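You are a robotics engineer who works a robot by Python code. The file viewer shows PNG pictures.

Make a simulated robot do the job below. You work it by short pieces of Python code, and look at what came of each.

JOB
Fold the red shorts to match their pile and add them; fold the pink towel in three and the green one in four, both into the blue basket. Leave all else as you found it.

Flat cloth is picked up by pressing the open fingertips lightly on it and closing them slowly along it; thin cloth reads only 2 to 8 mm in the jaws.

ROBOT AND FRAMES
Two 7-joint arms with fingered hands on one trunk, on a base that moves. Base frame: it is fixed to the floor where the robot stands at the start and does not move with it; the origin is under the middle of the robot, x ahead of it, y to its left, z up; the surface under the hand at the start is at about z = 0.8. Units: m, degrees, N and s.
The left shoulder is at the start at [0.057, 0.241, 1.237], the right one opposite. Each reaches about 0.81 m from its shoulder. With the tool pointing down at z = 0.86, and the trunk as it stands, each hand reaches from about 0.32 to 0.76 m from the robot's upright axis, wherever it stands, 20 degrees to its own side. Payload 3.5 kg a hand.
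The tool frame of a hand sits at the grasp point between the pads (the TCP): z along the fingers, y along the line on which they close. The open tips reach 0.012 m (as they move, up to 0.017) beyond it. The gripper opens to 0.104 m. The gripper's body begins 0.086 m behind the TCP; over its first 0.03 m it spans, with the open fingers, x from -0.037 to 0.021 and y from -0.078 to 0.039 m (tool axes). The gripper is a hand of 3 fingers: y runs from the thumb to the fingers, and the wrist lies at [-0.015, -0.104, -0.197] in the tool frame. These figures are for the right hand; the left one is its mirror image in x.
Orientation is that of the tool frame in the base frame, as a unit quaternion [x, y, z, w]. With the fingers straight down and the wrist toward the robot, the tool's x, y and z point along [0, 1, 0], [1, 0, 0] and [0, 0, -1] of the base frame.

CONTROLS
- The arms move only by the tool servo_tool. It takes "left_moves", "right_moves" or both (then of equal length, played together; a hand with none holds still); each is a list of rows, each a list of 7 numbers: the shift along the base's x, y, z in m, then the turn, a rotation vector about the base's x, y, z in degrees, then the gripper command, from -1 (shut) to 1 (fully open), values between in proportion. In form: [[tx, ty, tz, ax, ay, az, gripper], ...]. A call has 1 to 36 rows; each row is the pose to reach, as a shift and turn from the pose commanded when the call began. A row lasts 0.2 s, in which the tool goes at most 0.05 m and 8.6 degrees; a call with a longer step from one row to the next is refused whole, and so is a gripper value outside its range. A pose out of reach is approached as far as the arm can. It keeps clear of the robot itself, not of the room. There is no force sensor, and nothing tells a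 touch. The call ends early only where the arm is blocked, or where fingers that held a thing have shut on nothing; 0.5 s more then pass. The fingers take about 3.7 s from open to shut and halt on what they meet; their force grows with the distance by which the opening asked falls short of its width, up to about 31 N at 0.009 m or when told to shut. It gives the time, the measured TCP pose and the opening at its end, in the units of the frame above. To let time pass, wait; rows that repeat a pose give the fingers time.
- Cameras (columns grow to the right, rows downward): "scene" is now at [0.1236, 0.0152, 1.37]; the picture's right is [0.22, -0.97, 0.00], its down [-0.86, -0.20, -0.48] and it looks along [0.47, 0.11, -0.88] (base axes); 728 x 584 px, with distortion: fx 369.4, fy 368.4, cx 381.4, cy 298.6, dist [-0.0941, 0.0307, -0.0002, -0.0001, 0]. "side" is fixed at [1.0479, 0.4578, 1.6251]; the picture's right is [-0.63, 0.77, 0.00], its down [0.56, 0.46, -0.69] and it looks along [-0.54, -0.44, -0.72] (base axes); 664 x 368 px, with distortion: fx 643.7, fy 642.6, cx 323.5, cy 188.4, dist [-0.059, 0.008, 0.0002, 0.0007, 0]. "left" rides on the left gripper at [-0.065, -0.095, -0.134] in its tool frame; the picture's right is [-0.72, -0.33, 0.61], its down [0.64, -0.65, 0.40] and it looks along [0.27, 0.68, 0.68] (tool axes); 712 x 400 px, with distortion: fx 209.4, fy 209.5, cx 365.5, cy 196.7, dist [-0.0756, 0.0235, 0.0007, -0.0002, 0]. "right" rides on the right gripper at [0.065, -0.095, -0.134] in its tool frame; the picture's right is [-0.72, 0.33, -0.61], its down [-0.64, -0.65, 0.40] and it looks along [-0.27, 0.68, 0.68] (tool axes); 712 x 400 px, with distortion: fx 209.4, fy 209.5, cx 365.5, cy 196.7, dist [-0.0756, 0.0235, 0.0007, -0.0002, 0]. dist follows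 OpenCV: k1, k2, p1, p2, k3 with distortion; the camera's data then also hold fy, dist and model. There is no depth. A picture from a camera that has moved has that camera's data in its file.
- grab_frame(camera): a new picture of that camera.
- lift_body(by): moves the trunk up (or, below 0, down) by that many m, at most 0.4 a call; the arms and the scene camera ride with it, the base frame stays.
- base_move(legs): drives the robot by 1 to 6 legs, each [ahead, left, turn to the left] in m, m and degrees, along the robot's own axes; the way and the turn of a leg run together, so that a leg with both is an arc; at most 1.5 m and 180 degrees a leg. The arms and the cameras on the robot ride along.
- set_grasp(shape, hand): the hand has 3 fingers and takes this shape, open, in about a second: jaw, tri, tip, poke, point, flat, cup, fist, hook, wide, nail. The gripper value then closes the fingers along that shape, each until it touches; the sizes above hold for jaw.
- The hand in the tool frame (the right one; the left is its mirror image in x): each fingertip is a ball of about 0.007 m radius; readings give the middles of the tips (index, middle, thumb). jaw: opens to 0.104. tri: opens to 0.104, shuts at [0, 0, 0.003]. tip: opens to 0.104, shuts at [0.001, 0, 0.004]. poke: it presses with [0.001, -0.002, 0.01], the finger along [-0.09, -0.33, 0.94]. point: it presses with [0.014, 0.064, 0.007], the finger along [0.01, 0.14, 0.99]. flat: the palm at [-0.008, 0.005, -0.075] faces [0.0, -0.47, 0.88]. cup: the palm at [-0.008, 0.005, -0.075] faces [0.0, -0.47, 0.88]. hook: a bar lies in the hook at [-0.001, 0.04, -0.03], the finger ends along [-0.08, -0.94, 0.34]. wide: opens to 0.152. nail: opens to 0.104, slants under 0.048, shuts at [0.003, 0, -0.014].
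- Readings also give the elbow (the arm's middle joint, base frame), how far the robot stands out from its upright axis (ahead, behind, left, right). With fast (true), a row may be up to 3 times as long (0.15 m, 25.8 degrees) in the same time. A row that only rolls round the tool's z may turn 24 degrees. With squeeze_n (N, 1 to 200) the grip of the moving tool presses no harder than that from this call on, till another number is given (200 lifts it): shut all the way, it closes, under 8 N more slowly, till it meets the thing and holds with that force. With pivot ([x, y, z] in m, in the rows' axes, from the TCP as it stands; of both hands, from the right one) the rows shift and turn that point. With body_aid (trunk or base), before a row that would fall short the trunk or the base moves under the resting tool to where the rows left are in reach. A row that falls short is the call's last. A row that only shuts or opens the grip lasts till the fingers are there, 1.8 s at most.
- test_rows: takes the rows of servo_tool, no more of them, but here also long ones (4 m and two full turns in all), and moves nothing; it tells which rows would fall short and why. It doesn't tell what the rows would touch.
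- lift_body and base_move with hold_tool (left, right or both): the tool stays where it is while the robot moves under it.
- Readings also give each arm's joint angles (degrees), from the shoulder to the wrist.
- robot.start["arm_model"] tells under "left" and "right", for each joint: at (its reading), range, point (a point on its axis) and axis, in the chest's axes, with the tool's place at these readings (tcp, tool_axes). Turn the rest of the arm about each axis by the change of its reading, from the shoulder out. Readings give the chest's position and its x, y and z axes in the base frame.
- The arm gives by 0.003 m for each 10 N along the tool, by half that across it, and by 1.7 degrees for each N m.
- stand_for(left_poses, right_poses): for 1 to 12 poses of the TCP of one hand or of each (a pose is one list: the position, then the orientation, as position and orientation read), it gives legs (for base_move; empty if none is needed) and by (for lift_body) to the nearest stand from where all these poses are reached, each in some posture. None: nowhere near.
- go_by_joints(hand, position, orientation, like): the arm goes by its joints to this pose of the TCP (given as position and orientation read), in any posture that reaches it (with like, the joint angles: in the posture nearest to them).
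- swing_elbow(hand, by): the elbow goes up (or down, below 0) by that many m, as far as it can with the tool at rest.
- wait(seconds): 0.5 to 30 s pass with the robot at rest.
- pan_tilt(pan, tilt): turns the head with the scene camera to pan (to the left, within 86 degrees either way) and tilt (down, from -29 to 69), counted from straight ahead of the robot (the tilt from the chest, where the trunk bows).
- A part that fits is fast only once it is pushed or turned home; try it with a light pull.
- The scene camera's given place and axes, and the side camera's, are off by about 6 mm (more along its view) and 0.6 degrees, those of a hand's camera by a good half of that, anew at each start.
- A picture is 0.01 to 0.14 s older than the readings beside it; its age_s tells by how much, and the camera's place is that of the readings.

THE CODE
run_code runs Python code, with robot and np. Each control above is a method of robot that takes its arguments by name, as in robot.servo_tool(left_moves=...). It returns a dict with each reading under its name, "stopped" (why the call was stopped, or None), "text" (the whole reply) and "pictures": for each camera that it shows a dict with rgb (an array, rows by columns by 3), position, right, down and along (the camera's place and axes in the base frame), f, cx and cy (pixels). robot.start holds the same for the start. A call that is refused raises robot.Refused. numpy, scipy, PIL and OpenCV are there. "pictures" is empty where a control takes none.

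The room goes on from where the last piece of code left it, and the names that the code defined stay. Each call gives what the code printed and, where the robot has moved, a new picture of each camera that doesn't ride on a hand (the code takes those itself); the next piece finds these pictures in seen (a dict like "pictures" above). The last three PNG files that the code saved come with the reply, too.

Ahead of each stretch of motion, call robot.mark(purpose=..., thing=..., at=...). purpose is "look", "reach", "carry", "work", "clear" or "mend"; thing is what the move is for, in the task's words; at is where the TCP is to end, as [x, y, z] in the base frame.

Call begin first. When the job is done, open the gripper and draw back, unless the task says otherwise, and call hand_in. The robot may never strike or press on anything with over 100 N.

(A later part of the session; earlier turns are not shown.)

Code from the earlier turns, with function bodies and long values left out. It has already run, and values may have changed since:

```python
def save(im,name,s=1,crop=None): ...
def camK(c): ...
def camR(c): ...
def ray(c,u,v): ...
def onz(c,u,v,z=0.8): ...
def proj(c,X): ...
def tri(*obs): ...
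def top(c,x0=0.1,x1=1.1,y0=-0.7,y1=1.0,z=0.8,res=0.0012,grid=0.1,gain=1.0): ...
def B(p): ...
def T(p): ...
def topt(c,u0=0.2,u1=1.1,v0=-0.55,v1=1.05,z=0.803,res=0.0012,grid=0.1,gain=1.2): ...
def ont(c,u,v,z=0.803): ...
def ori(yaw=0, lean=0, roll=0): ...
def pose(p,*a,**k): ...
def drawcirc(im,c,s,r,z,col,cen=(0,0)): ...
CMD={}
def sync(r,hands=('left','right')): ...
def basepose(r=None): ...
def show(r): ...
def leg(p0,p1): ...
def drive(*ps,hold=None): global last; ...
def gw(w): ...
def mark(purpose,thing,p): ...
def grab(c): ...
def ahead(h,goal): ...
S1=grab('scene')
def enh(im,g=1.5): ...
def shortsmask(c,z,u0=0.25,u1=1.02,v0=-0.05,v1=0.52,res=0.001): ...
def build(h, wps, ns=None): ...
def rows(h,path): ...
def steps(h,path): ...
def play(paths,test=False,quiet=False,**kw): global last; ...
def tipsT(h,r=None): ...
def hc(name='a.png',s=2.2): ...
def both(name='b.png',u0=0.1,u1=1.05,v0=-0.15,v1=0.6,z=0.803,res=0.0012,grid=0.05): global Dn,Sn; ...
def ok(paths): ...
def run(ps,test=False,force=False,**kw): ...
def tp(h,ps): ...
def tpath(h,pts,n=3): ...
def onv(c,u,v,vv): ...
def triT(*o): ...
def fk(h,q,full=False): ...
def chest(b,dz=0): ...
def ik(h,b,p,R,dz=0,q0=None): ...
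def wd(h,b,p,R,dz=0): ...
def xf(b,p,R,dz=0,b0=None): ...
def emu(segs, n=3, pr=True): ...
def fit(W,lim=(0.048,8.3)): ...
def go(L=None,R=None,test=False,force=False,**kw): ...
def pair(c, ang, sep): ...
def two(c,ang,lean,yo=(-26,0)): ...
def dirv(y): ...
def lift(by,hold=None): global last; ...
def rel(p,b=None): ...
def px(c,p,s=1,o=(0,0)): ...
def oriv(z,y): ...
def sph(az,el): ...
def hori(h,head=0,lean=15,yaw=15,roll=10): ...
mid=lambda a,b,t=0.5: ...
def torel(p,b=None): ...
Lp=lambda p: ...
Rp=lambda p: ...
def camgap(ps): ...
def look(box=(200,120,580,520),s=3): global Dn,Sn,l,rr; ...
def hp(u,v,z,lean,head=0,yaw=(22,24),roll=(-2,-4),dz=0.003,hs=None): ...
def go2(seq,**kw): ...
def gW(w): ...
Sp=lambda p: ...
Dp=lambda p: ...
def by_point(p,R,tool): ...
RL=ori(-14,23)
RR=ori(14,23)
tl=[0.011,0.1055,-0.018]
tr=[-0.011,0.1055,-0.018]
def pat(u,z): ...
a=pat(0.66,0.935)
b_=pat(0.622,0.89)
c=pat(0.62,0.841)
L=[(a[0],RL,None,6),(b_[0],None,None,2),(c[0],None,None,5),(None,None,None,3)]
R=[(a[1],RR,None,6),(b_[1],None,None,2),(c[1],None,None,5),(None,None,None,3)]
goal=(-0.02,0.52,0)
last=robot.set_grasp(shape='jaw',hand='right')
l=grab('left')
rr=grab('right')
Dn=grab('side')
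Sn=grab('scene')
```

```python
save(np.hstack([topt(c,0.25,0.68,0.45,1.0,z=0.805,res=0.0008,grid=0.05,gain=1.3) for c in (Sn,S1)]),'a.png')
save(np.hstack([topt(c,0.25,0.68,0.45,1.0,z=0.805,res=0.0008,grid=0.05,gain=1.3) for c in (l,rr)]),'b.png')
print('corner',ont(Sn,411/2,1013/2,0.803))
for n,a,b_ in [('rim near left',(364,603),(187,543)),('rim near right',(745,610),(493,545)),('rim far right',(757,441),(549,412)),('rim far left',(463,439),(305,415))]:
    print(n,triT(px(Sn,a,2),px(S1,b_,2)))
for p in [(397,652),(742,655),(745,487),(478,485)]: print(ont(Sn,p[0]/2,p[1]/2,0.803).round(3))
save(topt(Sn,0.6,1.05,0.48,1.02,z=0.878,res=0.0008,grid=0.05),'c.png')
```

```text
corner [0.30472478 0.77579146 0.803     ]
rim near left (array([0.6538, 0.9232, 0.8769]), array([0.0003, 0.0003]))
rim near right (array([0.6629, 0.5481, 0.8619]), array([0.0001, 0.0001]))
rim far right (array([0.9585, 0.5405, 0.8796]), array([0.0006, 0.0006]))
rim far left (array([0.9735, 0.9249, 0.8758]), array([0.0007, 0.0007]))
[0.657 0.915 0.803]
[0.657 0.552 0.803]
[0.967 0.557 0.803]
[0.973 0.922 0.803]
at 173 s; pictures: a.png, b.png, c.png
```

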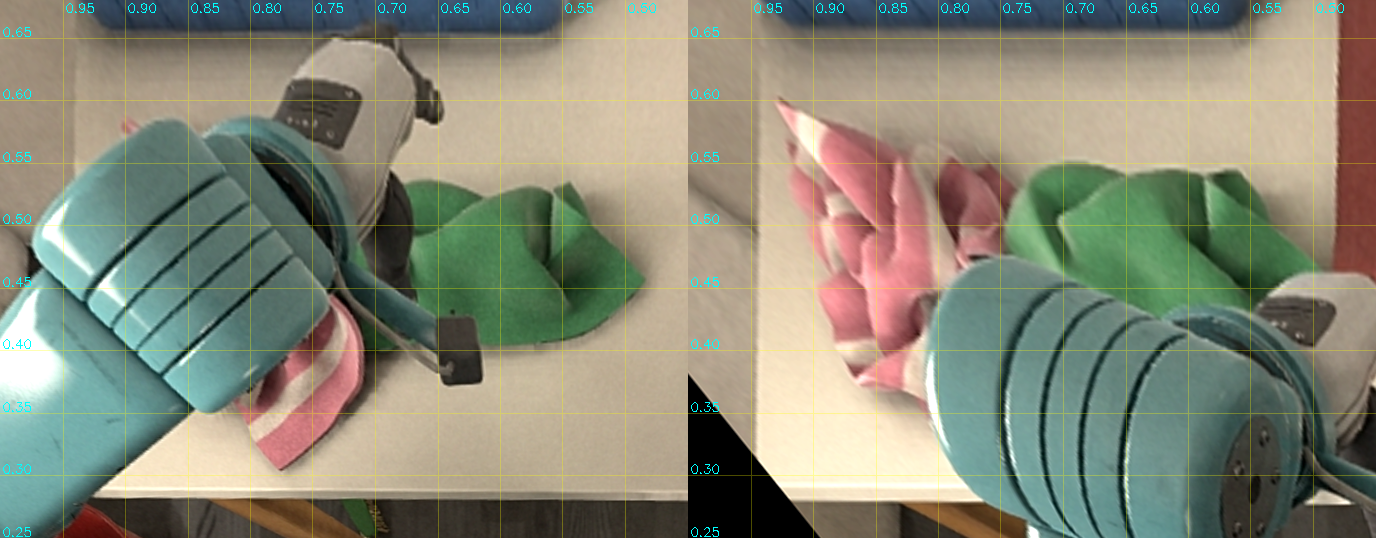

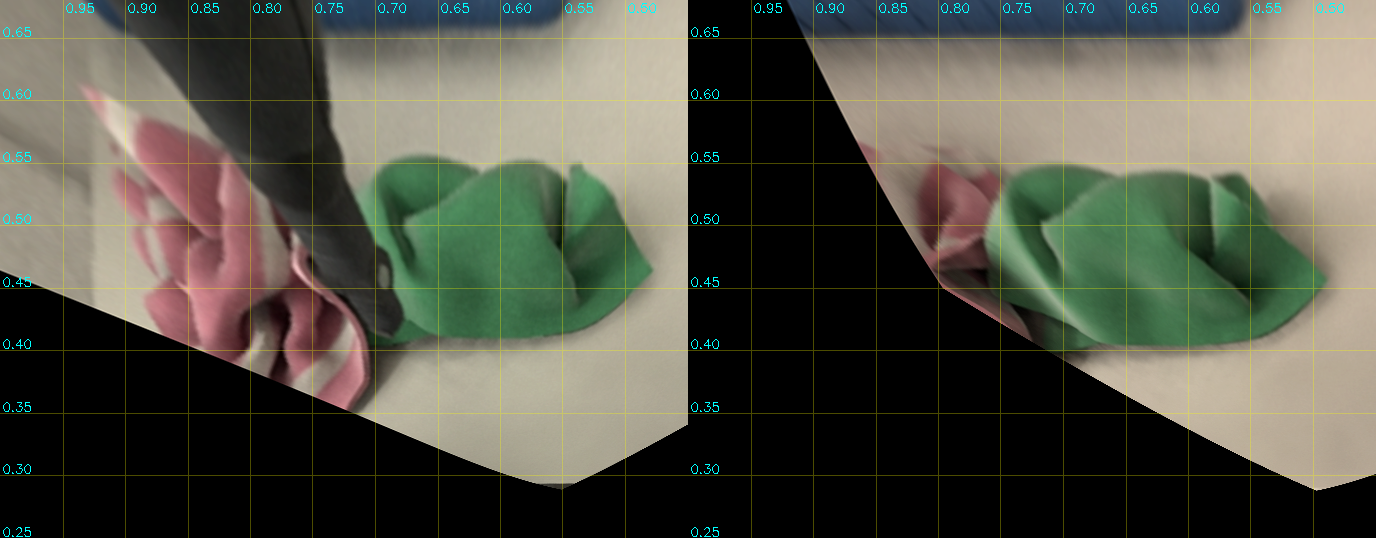

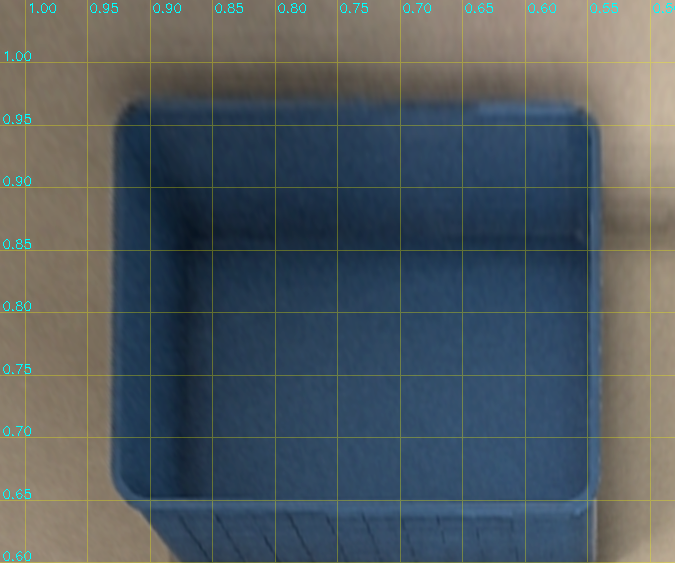

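```python
P=np.array([0.340,0.772,0.85])
L=[((0.37,0.72,0.915),ori(-8,4),gw(0.07),5),(P,ori(-6),gw(0.04),6)]
if go(L,test=True):
    mark('reach','pink towel',P-[0,0,0.04])
    r=go(L)
    l,rr=hc(); Sn=grab('scene')
    save(np.hstack([topt(c,0.25,0.65,0.65,0.98,z=0.803,res=0.0007,grid=0.025,gain=1.3) for c in (l,Sn)]),'b.png')
```

```text
{'left': (np.float64(0.0249), np.float64(1.61))} left hand would fall short: row 6, 7, 8 (row 6: joint 4 at its end (1 is at the shoulder); short by 0.015 m and 1.0 degrees; another posture of the arm reaches the last pose; with body_aid the robot looks for a place from which the rows are in reach)
at 173 s; pictures: scene, side
```

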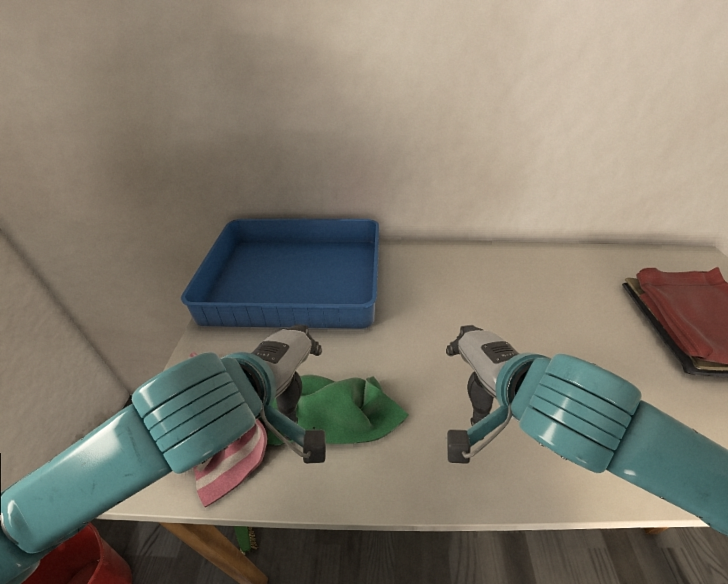

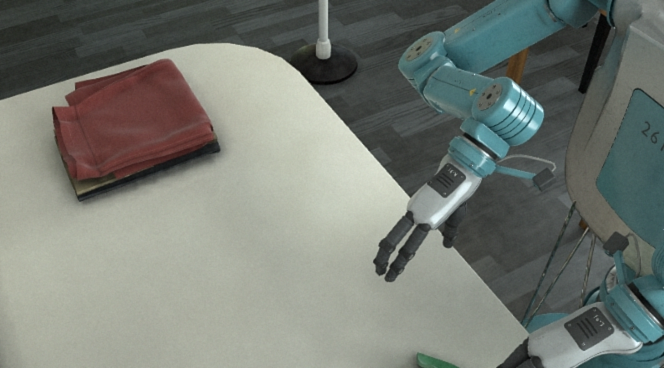

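```python
P=np.array([0.340,0.772,0.845])
L=[((0.385,0.72,0.895),ori(-8,2),gw(0.07),5),(P,ori(-6),gw(0.04),6)]
if go(L,test=True):
    mark('reach','pink towel',P-[0,0,0.035])
    r=go(L)
    l,rr=hc(); Sn=grab('scene')
    save(np.hstack([topt(c,0.25,0.65,0.65,0.98,z=0.803,res=0.0007,grid=0.025,gain=1.3) for c in (l,Sn)]),'b.png')
```

```text
{'left': (np.float64(0.0235), np.float64(2.01))} every row is in reach
t 175.6 stopped None base [-0.024  0.522  0.5  ] chest [0.023 0.526 1.198]
  left [0.34   0.7724 0.8452] w 0.04 q [11.9, 61.9, -35.4, 140.3, 19.7, -72.0, 56.3] elb [0.07 1.03 1.04]
  right [0.4258 0.4144 0.9316] w 0.104 q [42.6, 34.6, -53.2, 135.1, 11.1, -93.5, 56.3] elb [0.21 0.13 0.99]
at 176 s; pictures: scene, side, a.png, b.png
```

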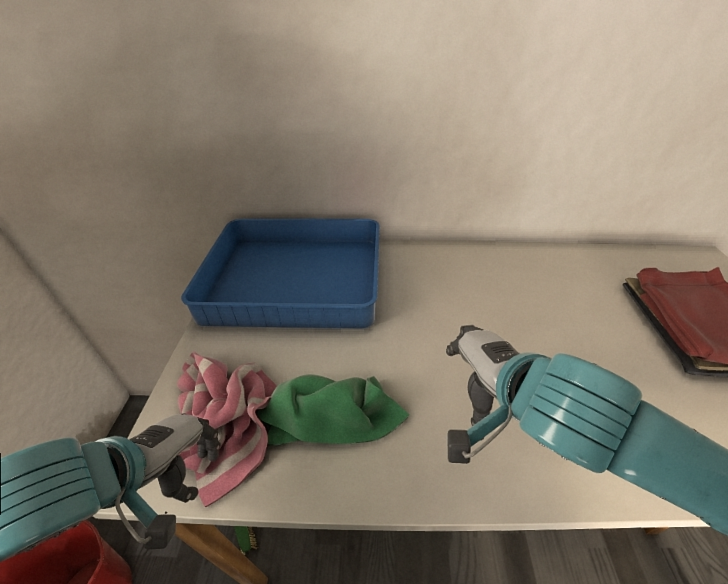

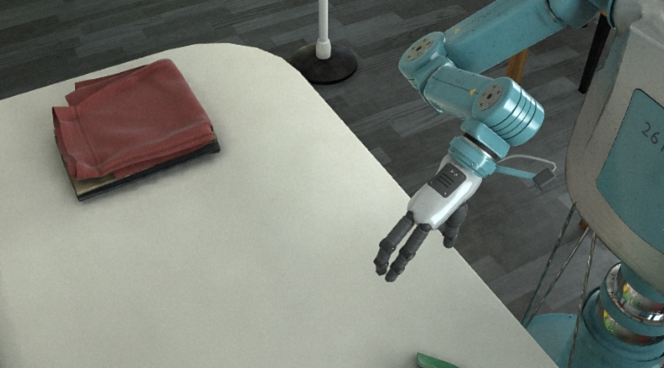

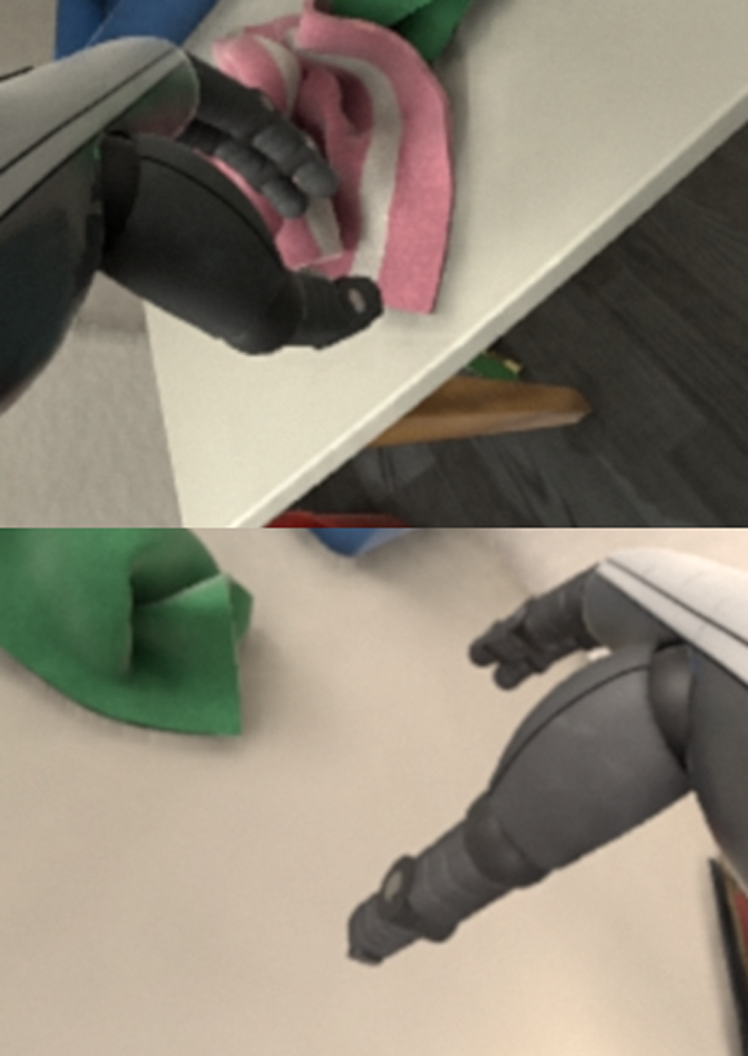

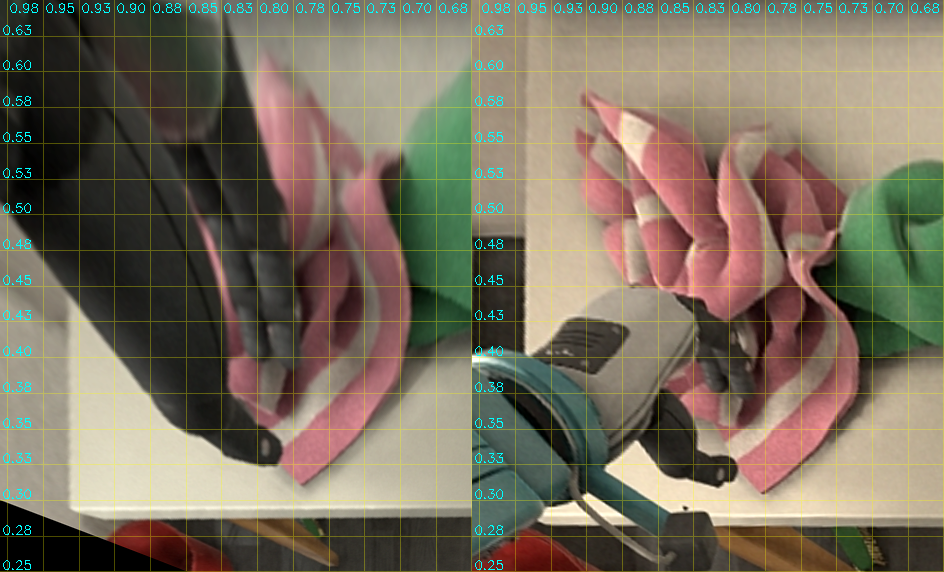

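```python
P=np.array([0.338,0.765,0.8113])
mark('reach','pink towel',P)
r=go([(P+[0,0,0.012],ori(-12),None,2),(P,None,None,2),(None,None,gw(0.006),8),(None,None,-1,2)])
print(r['left_fingertips'])
l0,_=hc('b.png')
mark('carry','pink towel',P+[0.03,0,0.05])
r=go([(P+[0.003,0,0.02],None,None,2),(P+[0.035,-0.005,0.06],None,None,3)])
l,rr=hc()
```

```text
t 180.9 stopped None base [-0.024  0.523  0.5  ] chest [0.022 0.526 1.198]
  left [0.3394 0.7668 0.8152] w 0.0 q [10.3, 61.0, -38.4, 135.6, 17.4, -64.0, 50.7] elb [0.07 1.02 1.03]
  right [0.4255 0.4147 0.9318] w 0.104 q [42.6, 34.6, -53.2, 135.1, 11.1, -93.5, 56.3] elb [0.21 0.13 0.99]
[[-0.007, -0.0007, 0.0032], [0.0087, 0.003, 0.0019], [0.0009, 0.0008, 0.0025]]
t 182.4 stopped None base [-0.024  0.522  0.5  ] chest [0.022 0.526 1.198]
  left [0.3728 0.7609 0.872 ] w 0.0 q [22.3, 58.8, -35.6, 136.8, 30.3, -74.0, 46.3] elb [0.1  1.02 1.04]
  right [0.4257 0.4146 0.9318] w 0.104 q [42.6, 34.6, -53.2, 135.1, 11.1, -93.6, 56.3] elb [0.21 0.14 0.99]
at 182 s; pictures: scene, side, b.png, a.png
```

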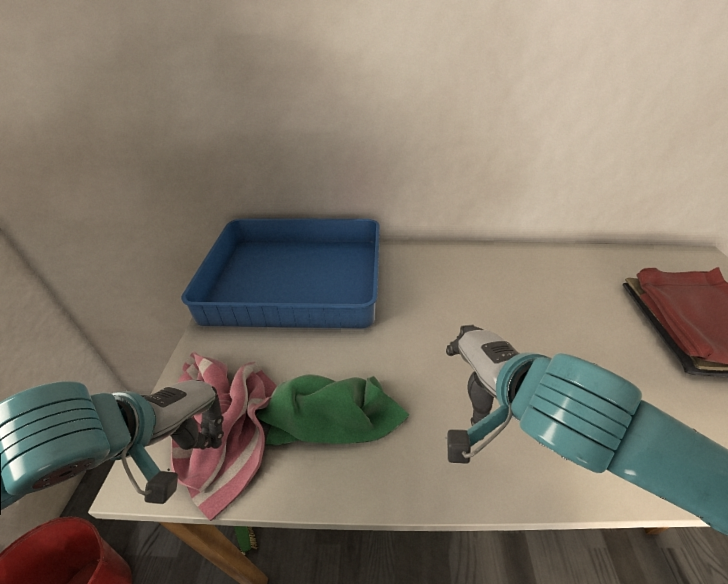

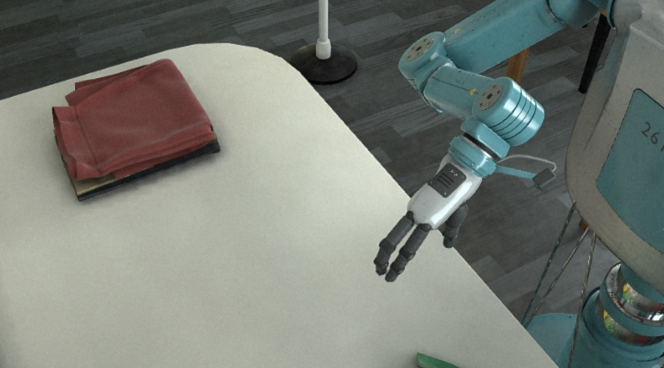

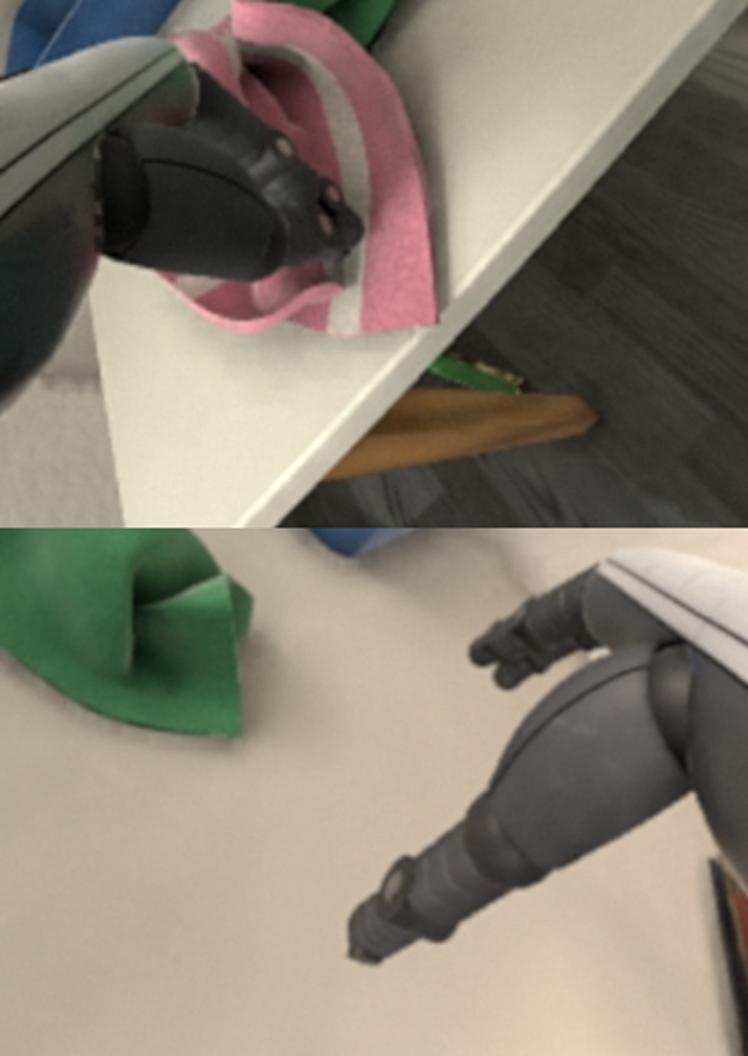

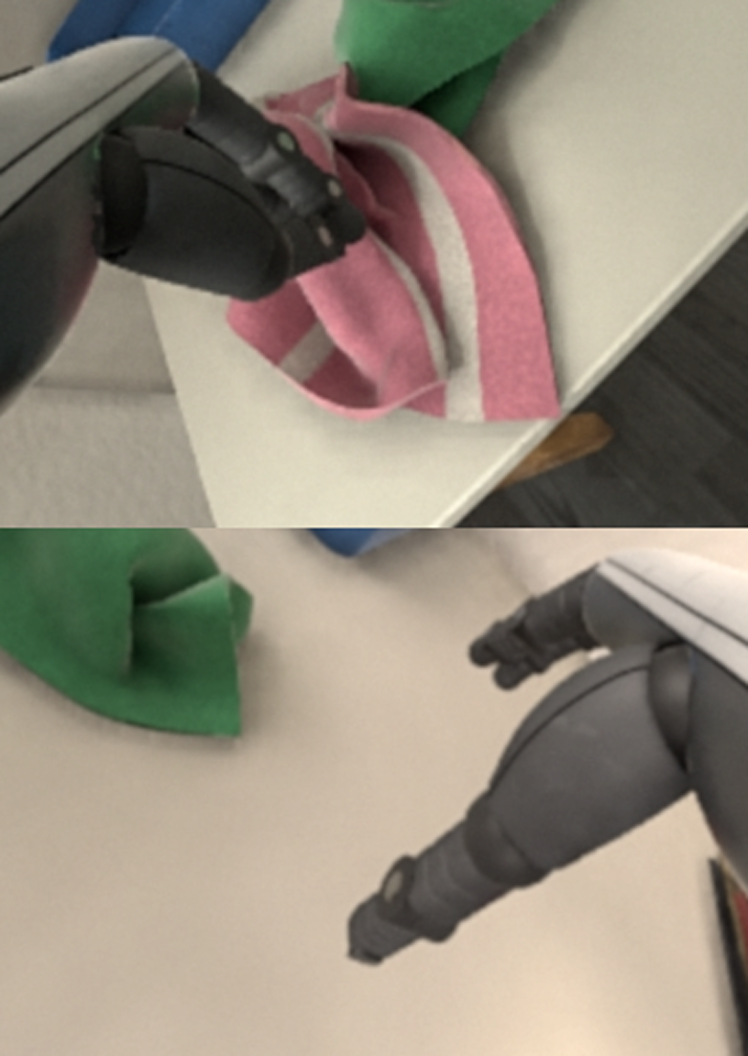

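```python
Sn=grab('scene')
save(np.hstack([topt(c,0.25,0.5,0.65,0.88,z=0.803,res=0.0004,grid=0.025,gain=1.3) for c in (l,Sn)]),'b.png')
print(ont(l,220+558/2.2,130+415/2.2,0.802),ont(Sn,212,519,0.802))
```

```text
[0.29284475 0.75622241 0.802     ] [0.2888123  0.76215929 0.802     ]
at 182 s; pictures: b.png
```

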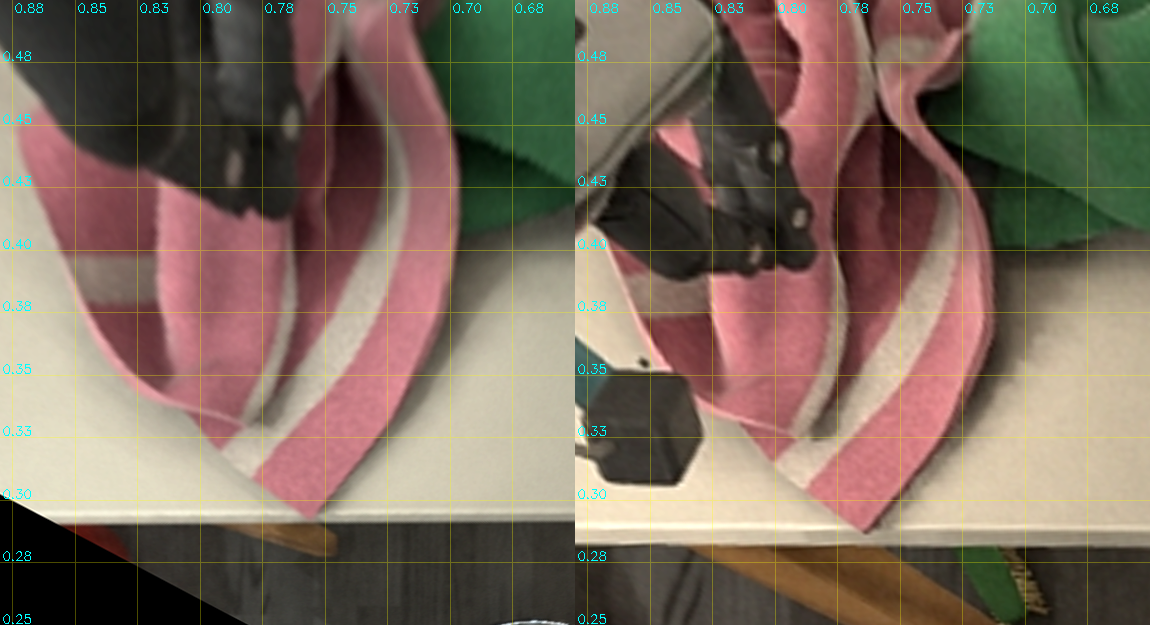

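```python
def edgepose(thumb_uv,w,R,zf):
    t=T(R.apply([0,-(w/2+0.007),0.002])); f=T(R.apply([0,w/2+0.006,0.0035]))
    return np.array([thumb_uv[0]-t[0],thumb_uv[1]-t[1],zf-f[2]])
mark('mend','pink towel',(0.31,0.755,0.80))
r=drive((-0.15,0.52,0))
Re=ori(-8,20); th=(0.278,0.759)
p1=edgepose(th,0.054,Re,0.8088); p2=edgepose(th,0.004,Re,0.8088)
print(p1,p2)
L=[(p1+[-0.003,0,0.035],Re,gw(0.054),9),(p1+[0,0,0.016],None,None,2)]
if go(L+[(p1,None,None,2),(p2,None,None,5)],test=True):
    r=go(L); print(tipsT('left').round(4))
    l,rr=hc(); Sn=grab('scene')
    save(np.hstack([topt(c,0.25,0.5,0.65,0.88,z=0.803,res=0.0004,grid=0.025,gain=1.3) for c in (l,Sn)]),'b.png')
```

```text
t 184.3 stopped None base [-0.154  0.524 -0.1  ] chest [-0.104  0.523  1.198]
  left [0.2481 0.755  0.8718] w 0.0 q [22.3, 58.8, -35.6, 136.9, 30.2, -73.9, 46.4] elb [-0.02  1.01  1.04]
  right [0.2981 0.408  0.9318] w 0.104 q [42.6, 34.6, -53.2, 135.1, 11.1, -93.6, 56.3] elb [0.08 0.13 0.99]
[0.30896124 0.75464868 0.80080226] [0.28569755 0.75791818 0.80935276]
{'left': (np.float64(0.0102), np.float64(2.3))} every row is in reach
t 187.0 stopped None base [-0.154  0.524 -0.1  ] chest [-0.104  0.523  1.198]
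  left [0.3089 0.7546 0.8162] w 0.0518 q [8.0, 49.3, -34.1, 123.1, -4.2, -48.7, 54.9] elb [-0.06  0.98  0.99]
  right [0.2981 0.4081 0.9317] w 0.104 q [42.6, 34.6, -53.2, 135.1, 11.1, -93.6, 56.3] elb [0.08 0.13 0.99]
[[0.3409 0.7437 0.8238]
 [0.3438 0.7621 0.8233]
 [0.2776 0.7603 0.8008]]
at 187 s; pictures: scene, side, a.png, b.png
```

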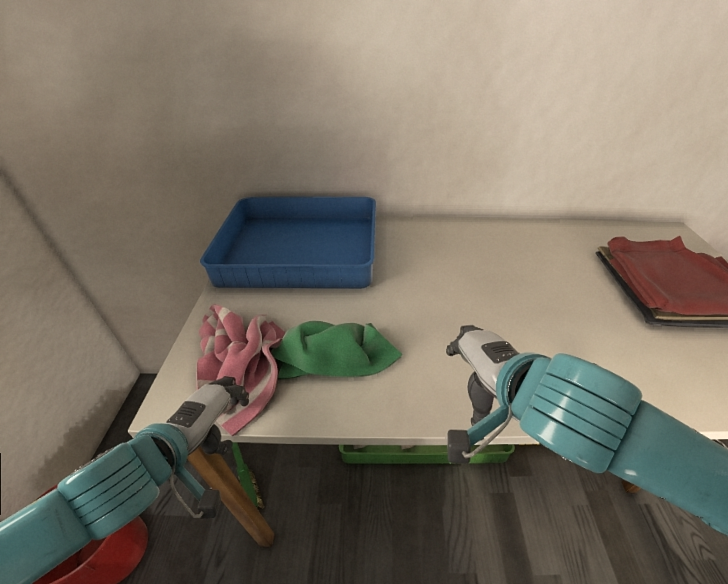

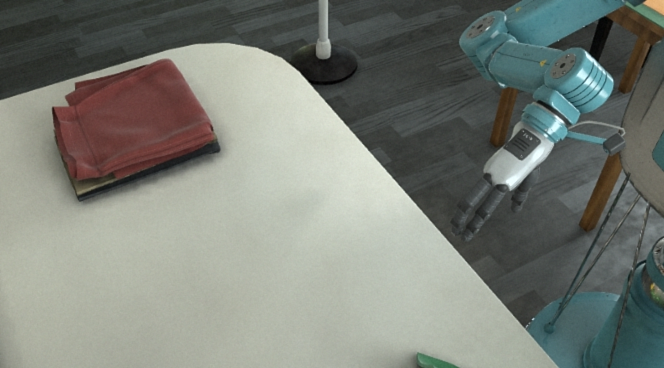

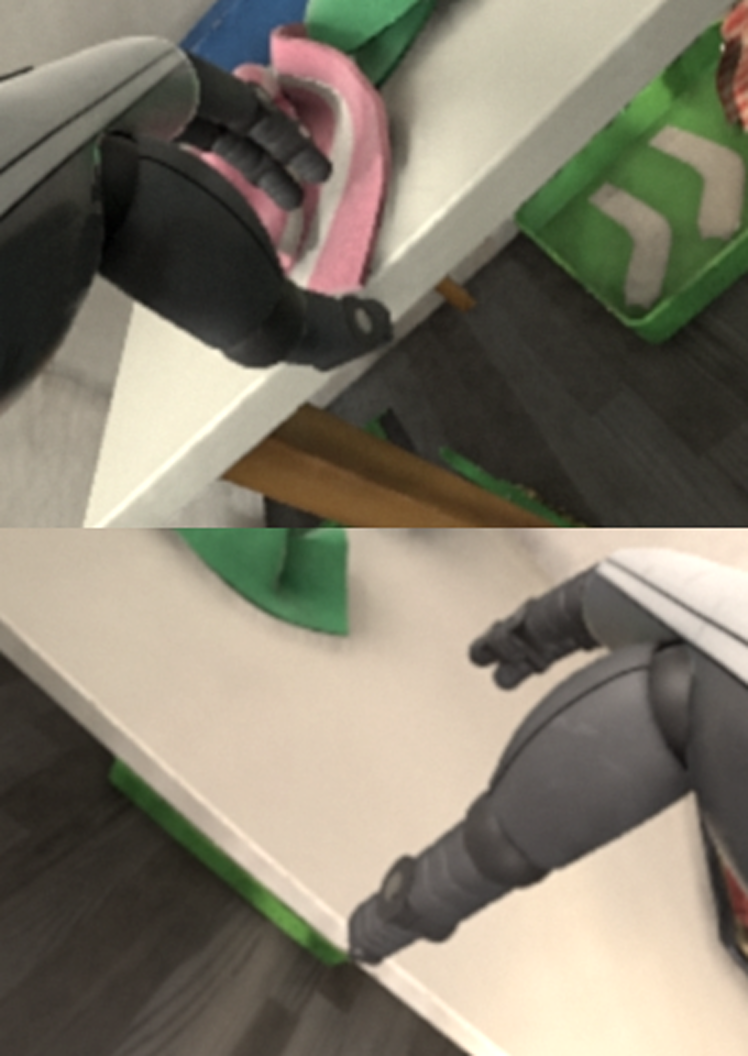

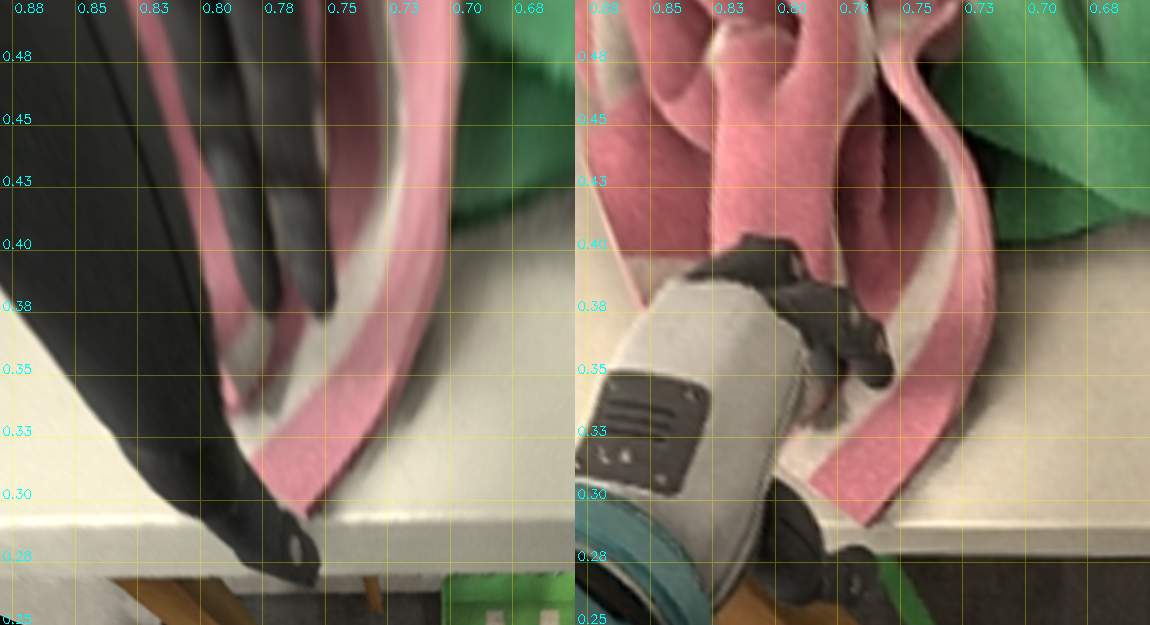

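```python
th=(0.280,0.759)
p1=edgepose(th,0.052,Re,0.8092); p2=edgepose(th,0.004,Re,0.8092)
mark('reach','pink towel',p2)
r=go([(p1,None,gw(0.052),3)]); print(tipsT('left').round(4))
r=go([(p2,None,gw(0.004),11),(None,None,-1,2)])
print(r['left_fingertips'],tipsT('left').round(4))
l,rr=hc()
```

```text
t 188.0 stopped None base [-0.154  0.524 -0.1  ] chest [-0.104  0.523  1.198]
  left [0.3098 0.7546 0.8024] w 0.0524 q [7.2, 47.9, -34.3, 120.6, -6.1, -46.4, 55.1] elb [-0.06  0.98  0.98]
  right [0.2981 0.4081 0.9317] w 0.104 q [42.6, 34.6, -53.2, 135.1, 11.1, -93.5, 56.3] elb [0.08 0.13 0.99]
[[0.3404 0.7438 0.8104]
 [0.3442 0.7607 0.8104]
 [0.2789 0.7597 0.788 ]]
t 191.3 stopped None base [-0.154  0.524 -0.1  ] chest [-0.104  0.523  1.197]
  left [0.2877 0.7578 0.8102] w 0.0055 q [3.2, 51.0, -33.2, 125.6, -8.1, -47.8, 57.9] elb [-0.08  0.99  0.99]
  right [0.2981 0.4082 0.9317] w 0.104 q [42.6, 34.6, -53.2, 135.1, 11.1, -93.7, 56.3] elb [0.08 0.13 0.99]
[[-0.0072, 0.0104, 0.0051], [0.0101, 0.0075, 0.0036], [-0.0016, -0.0038, -0.0008]] [[0.2981 0.749  0.809 ]
 [0.2974 0.7666 0.8094]
 [0.2837 0.7567 0.8096]]
at 193 s; pictures: scene, side, a.png
```

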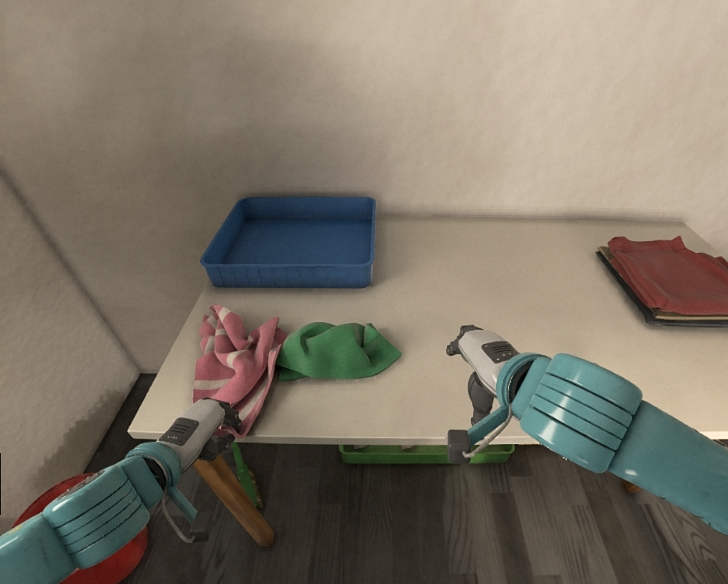

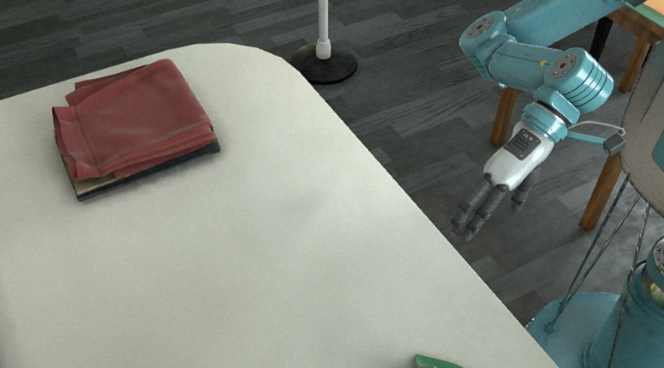

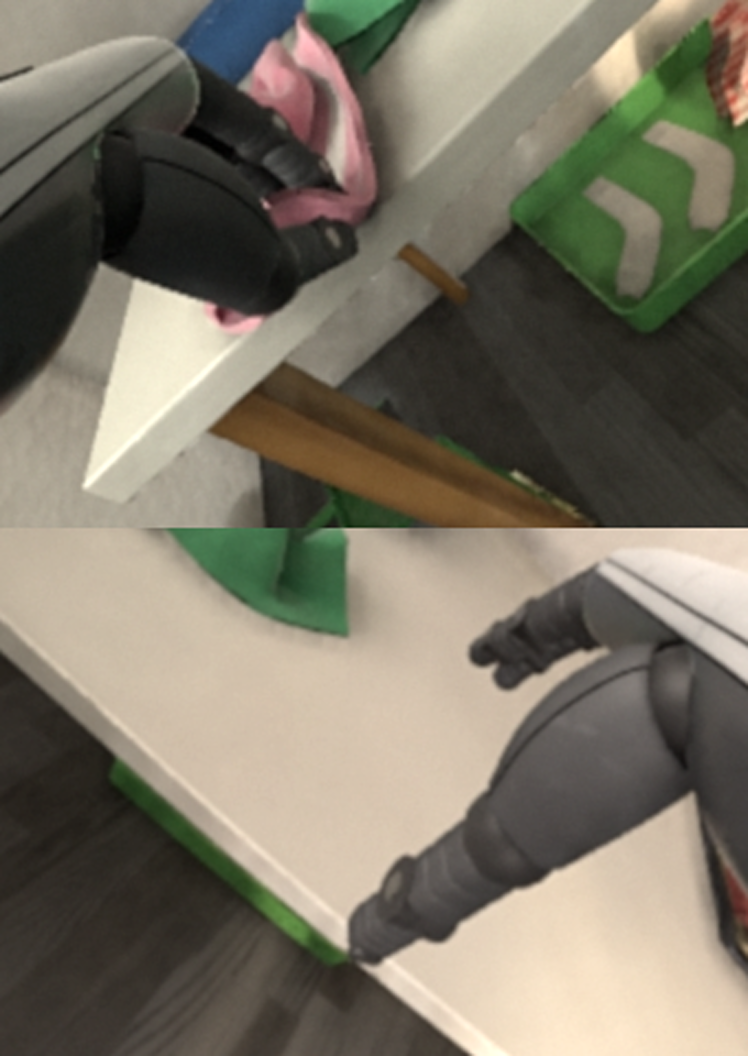

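```python
import inspect
show(last) if False else None
print(CMD)
```

```text
{'left': [array([0.28769755, 0.75791818, 0.80975276]), Rotation.from_matrix(array([[ 5.03019947e-01,  8.12152654e-01,  2.95599392e-01],
                            [ 8.64274802e-01, -4.72684132e-01, -1.72042954e-01],
                            [ 5.55111512e-17,  3.42020143e-01, -9.39692621e-01]])), -1.0], 'right': [array([0.29814393, 0.4079954 , 0.9318    ]), Rotation.from_matrix(array([[ 0.24289299,  0.94938558,  0.19917331],
                            [ 0.9700518 , -0.2373824 , -0.05146951],
                            [-0.00158417,  0.20571001, -0.97861171]])), 1.0]}
at 193 s; pictures: none, as the robot has not moved
```

```python
Sn=grab('scene'); Dn=grab('side')
save(enh(Sn['rgb'],1.3),'a.png',1.6)
save(topt(Sn,0.2,1.05,0.0,1.0,res=0.001,grid=0.05),'b.png')
save(enh(Dn['rgb'],1.2),'c.png',1.6)
show(last)
print(robot.start['text'][:1500])
```

```text
t 191.3 stopped None base [-0.154  0.524 -0.1  ] chest [-0.104  0.523  1.197]
  left [0.2877 0.7578 0.8102] w 0.0055 q [3.2, 51.0, -33.2, 125.6, -8.1, -47.8, 57.9] elb [-0.08  0.99  0.99]
  right [0.2981 0.4082 0.9317] w 0.104 q [42.6, 34.6, -53.2, 135.1, 11.1, -93.7, 56.3] elb [0.08 0.13 0.99]
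t: 0.0
left_position: [0.3866, 0.1362, 0.9699]
left_orientation: [0.706, 0.708, 0.0, 0.0]
left_width: 0.1037
left_shape: jaw
left_fingertips: [[-0.0061, 0.058, 0.0028], [0.0099, 0.0589, 0.0042], [-0.0006, -0.0579, 0.002]]
left_joint angles: [17.5, 4.7, -25.4, 140.3, -7.5, -115.1, 21.8]
left_elbow: [0.143, 0.253, 0.947]
right_position: [0.4506, -0.1664, 0.9429]
right_orientation: [0.708, 0.706, 0.0, 0.0]
right_width: 0.1036
right_shape: jaw
right_fingertips: [[0.0062, 0.0577, 0.0027], [-0.0111, 0.0593, 0.0042], [-0.0002, -0.0591, 0.0019]]
right_joint angles: [24.2, 17.4, -24.5, 127.0, 7.4, -102.7, 30.6]
right_elbow: [0.173, -0.319, 0.969]
trunk travel left (down, up): [-0.333, 0.421]
robot x, y, heading: [0.0004, -0.0034, 0.1]
stands out: [0.53, 0.24, 0.32, 0.39]
chest position: [0.0369, 0.0, 1.2389]
chest axes: [[0.9947, 0.0, -0.1025], [0.0, 1.0, 0.0], [0.1025, 0.0, 0.9947]]
head pan, tilt: [12.9, 61.5]
at 196 s; pictures: a.png, b.png, c.png
```

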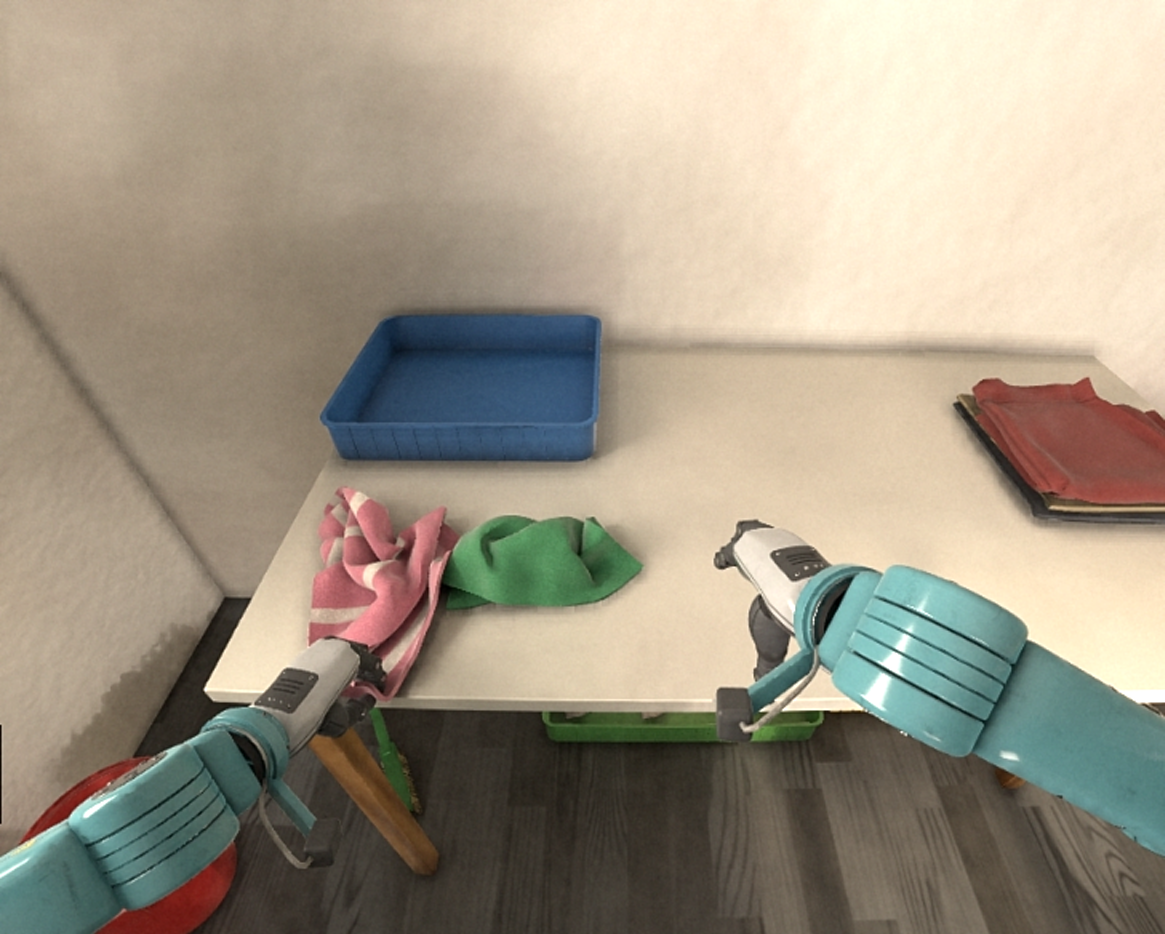

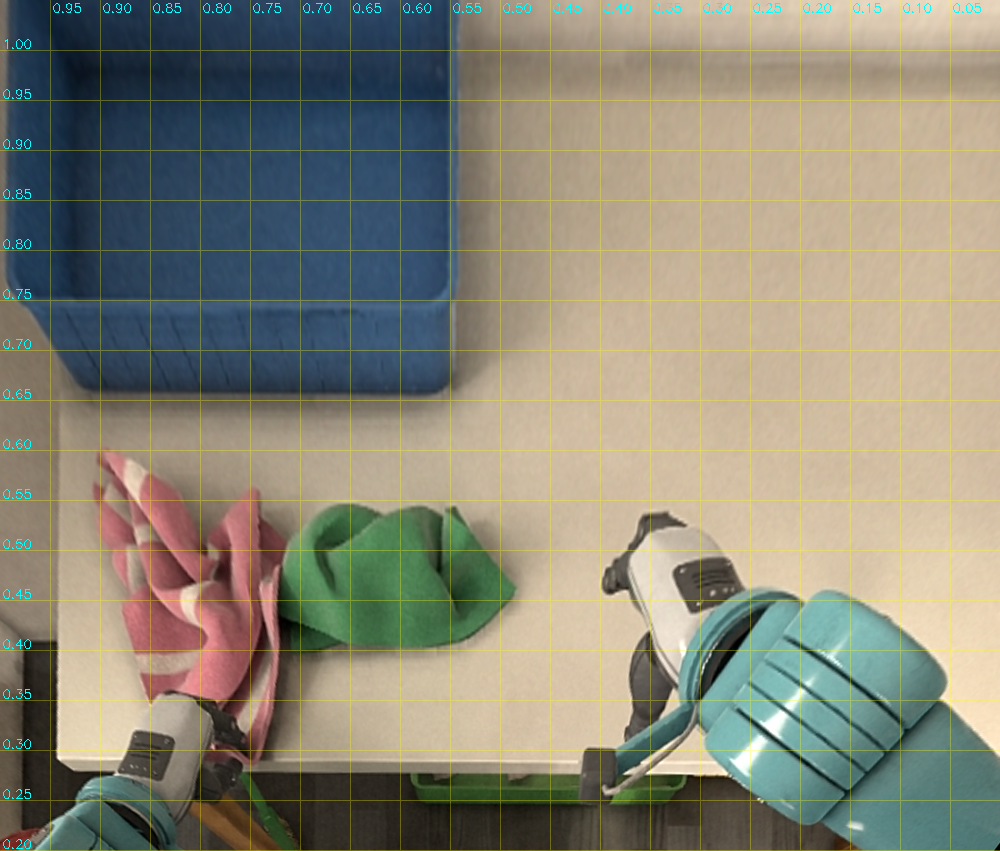

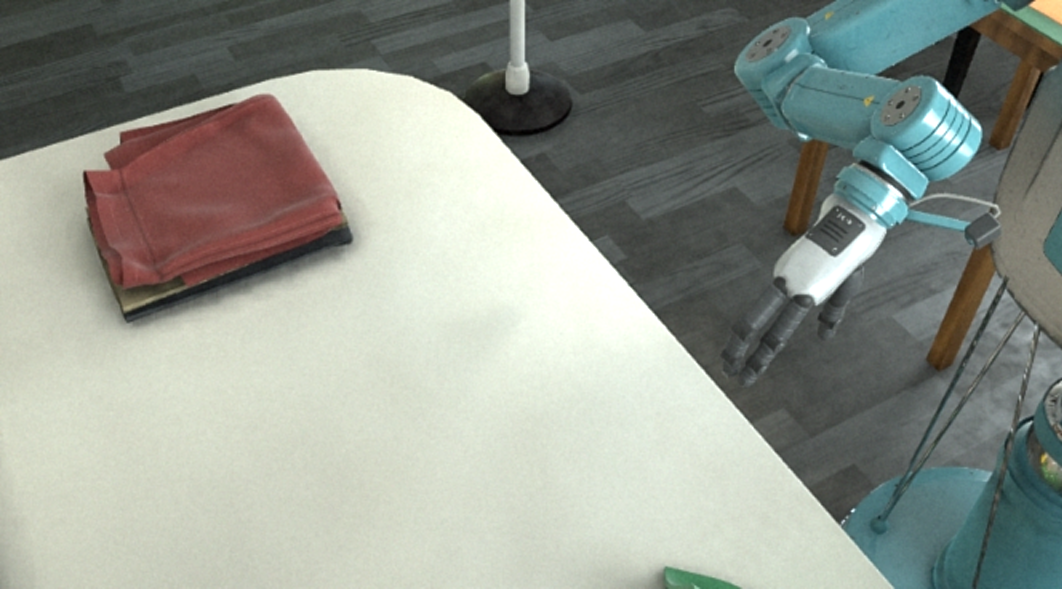

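```python
W=[((0.295,0.76,0.85),ori(-8,22),-1,2),((0.36,0.775,0.98),ori(-10,32),-1,4),((0.42,0.78,1.12),ori(-15,48),-1,4)]
print(go(L=W,test=True))
mark('carry','pink towel',(0.42,0.78,1.42))
go(L=W)
look()
```

```text
{'left': (np.float64(0.0404), np.float64(4.19))} every row is in reach
True
t 202.2 stopped None base [-0.154  0.524 -0.1  ] chest [-0.105  0.523  1.198]
  left [0.42   0.7801 1.1205] w 0.0013 q [38.1, 61.2, -23.2, 126.5, 23.0, -41.3, 47.3] elb [0.02 1.02 1.08]
  right [0.298  0.4083 0.9318] w 0.104 q [42.5, 34.6, -53.3, 135.0, 11.0, -93.4, 56.3] elb [0.08 0.13 0.99]
at 205 s; pictures: scene, side, c.png, b.png
```

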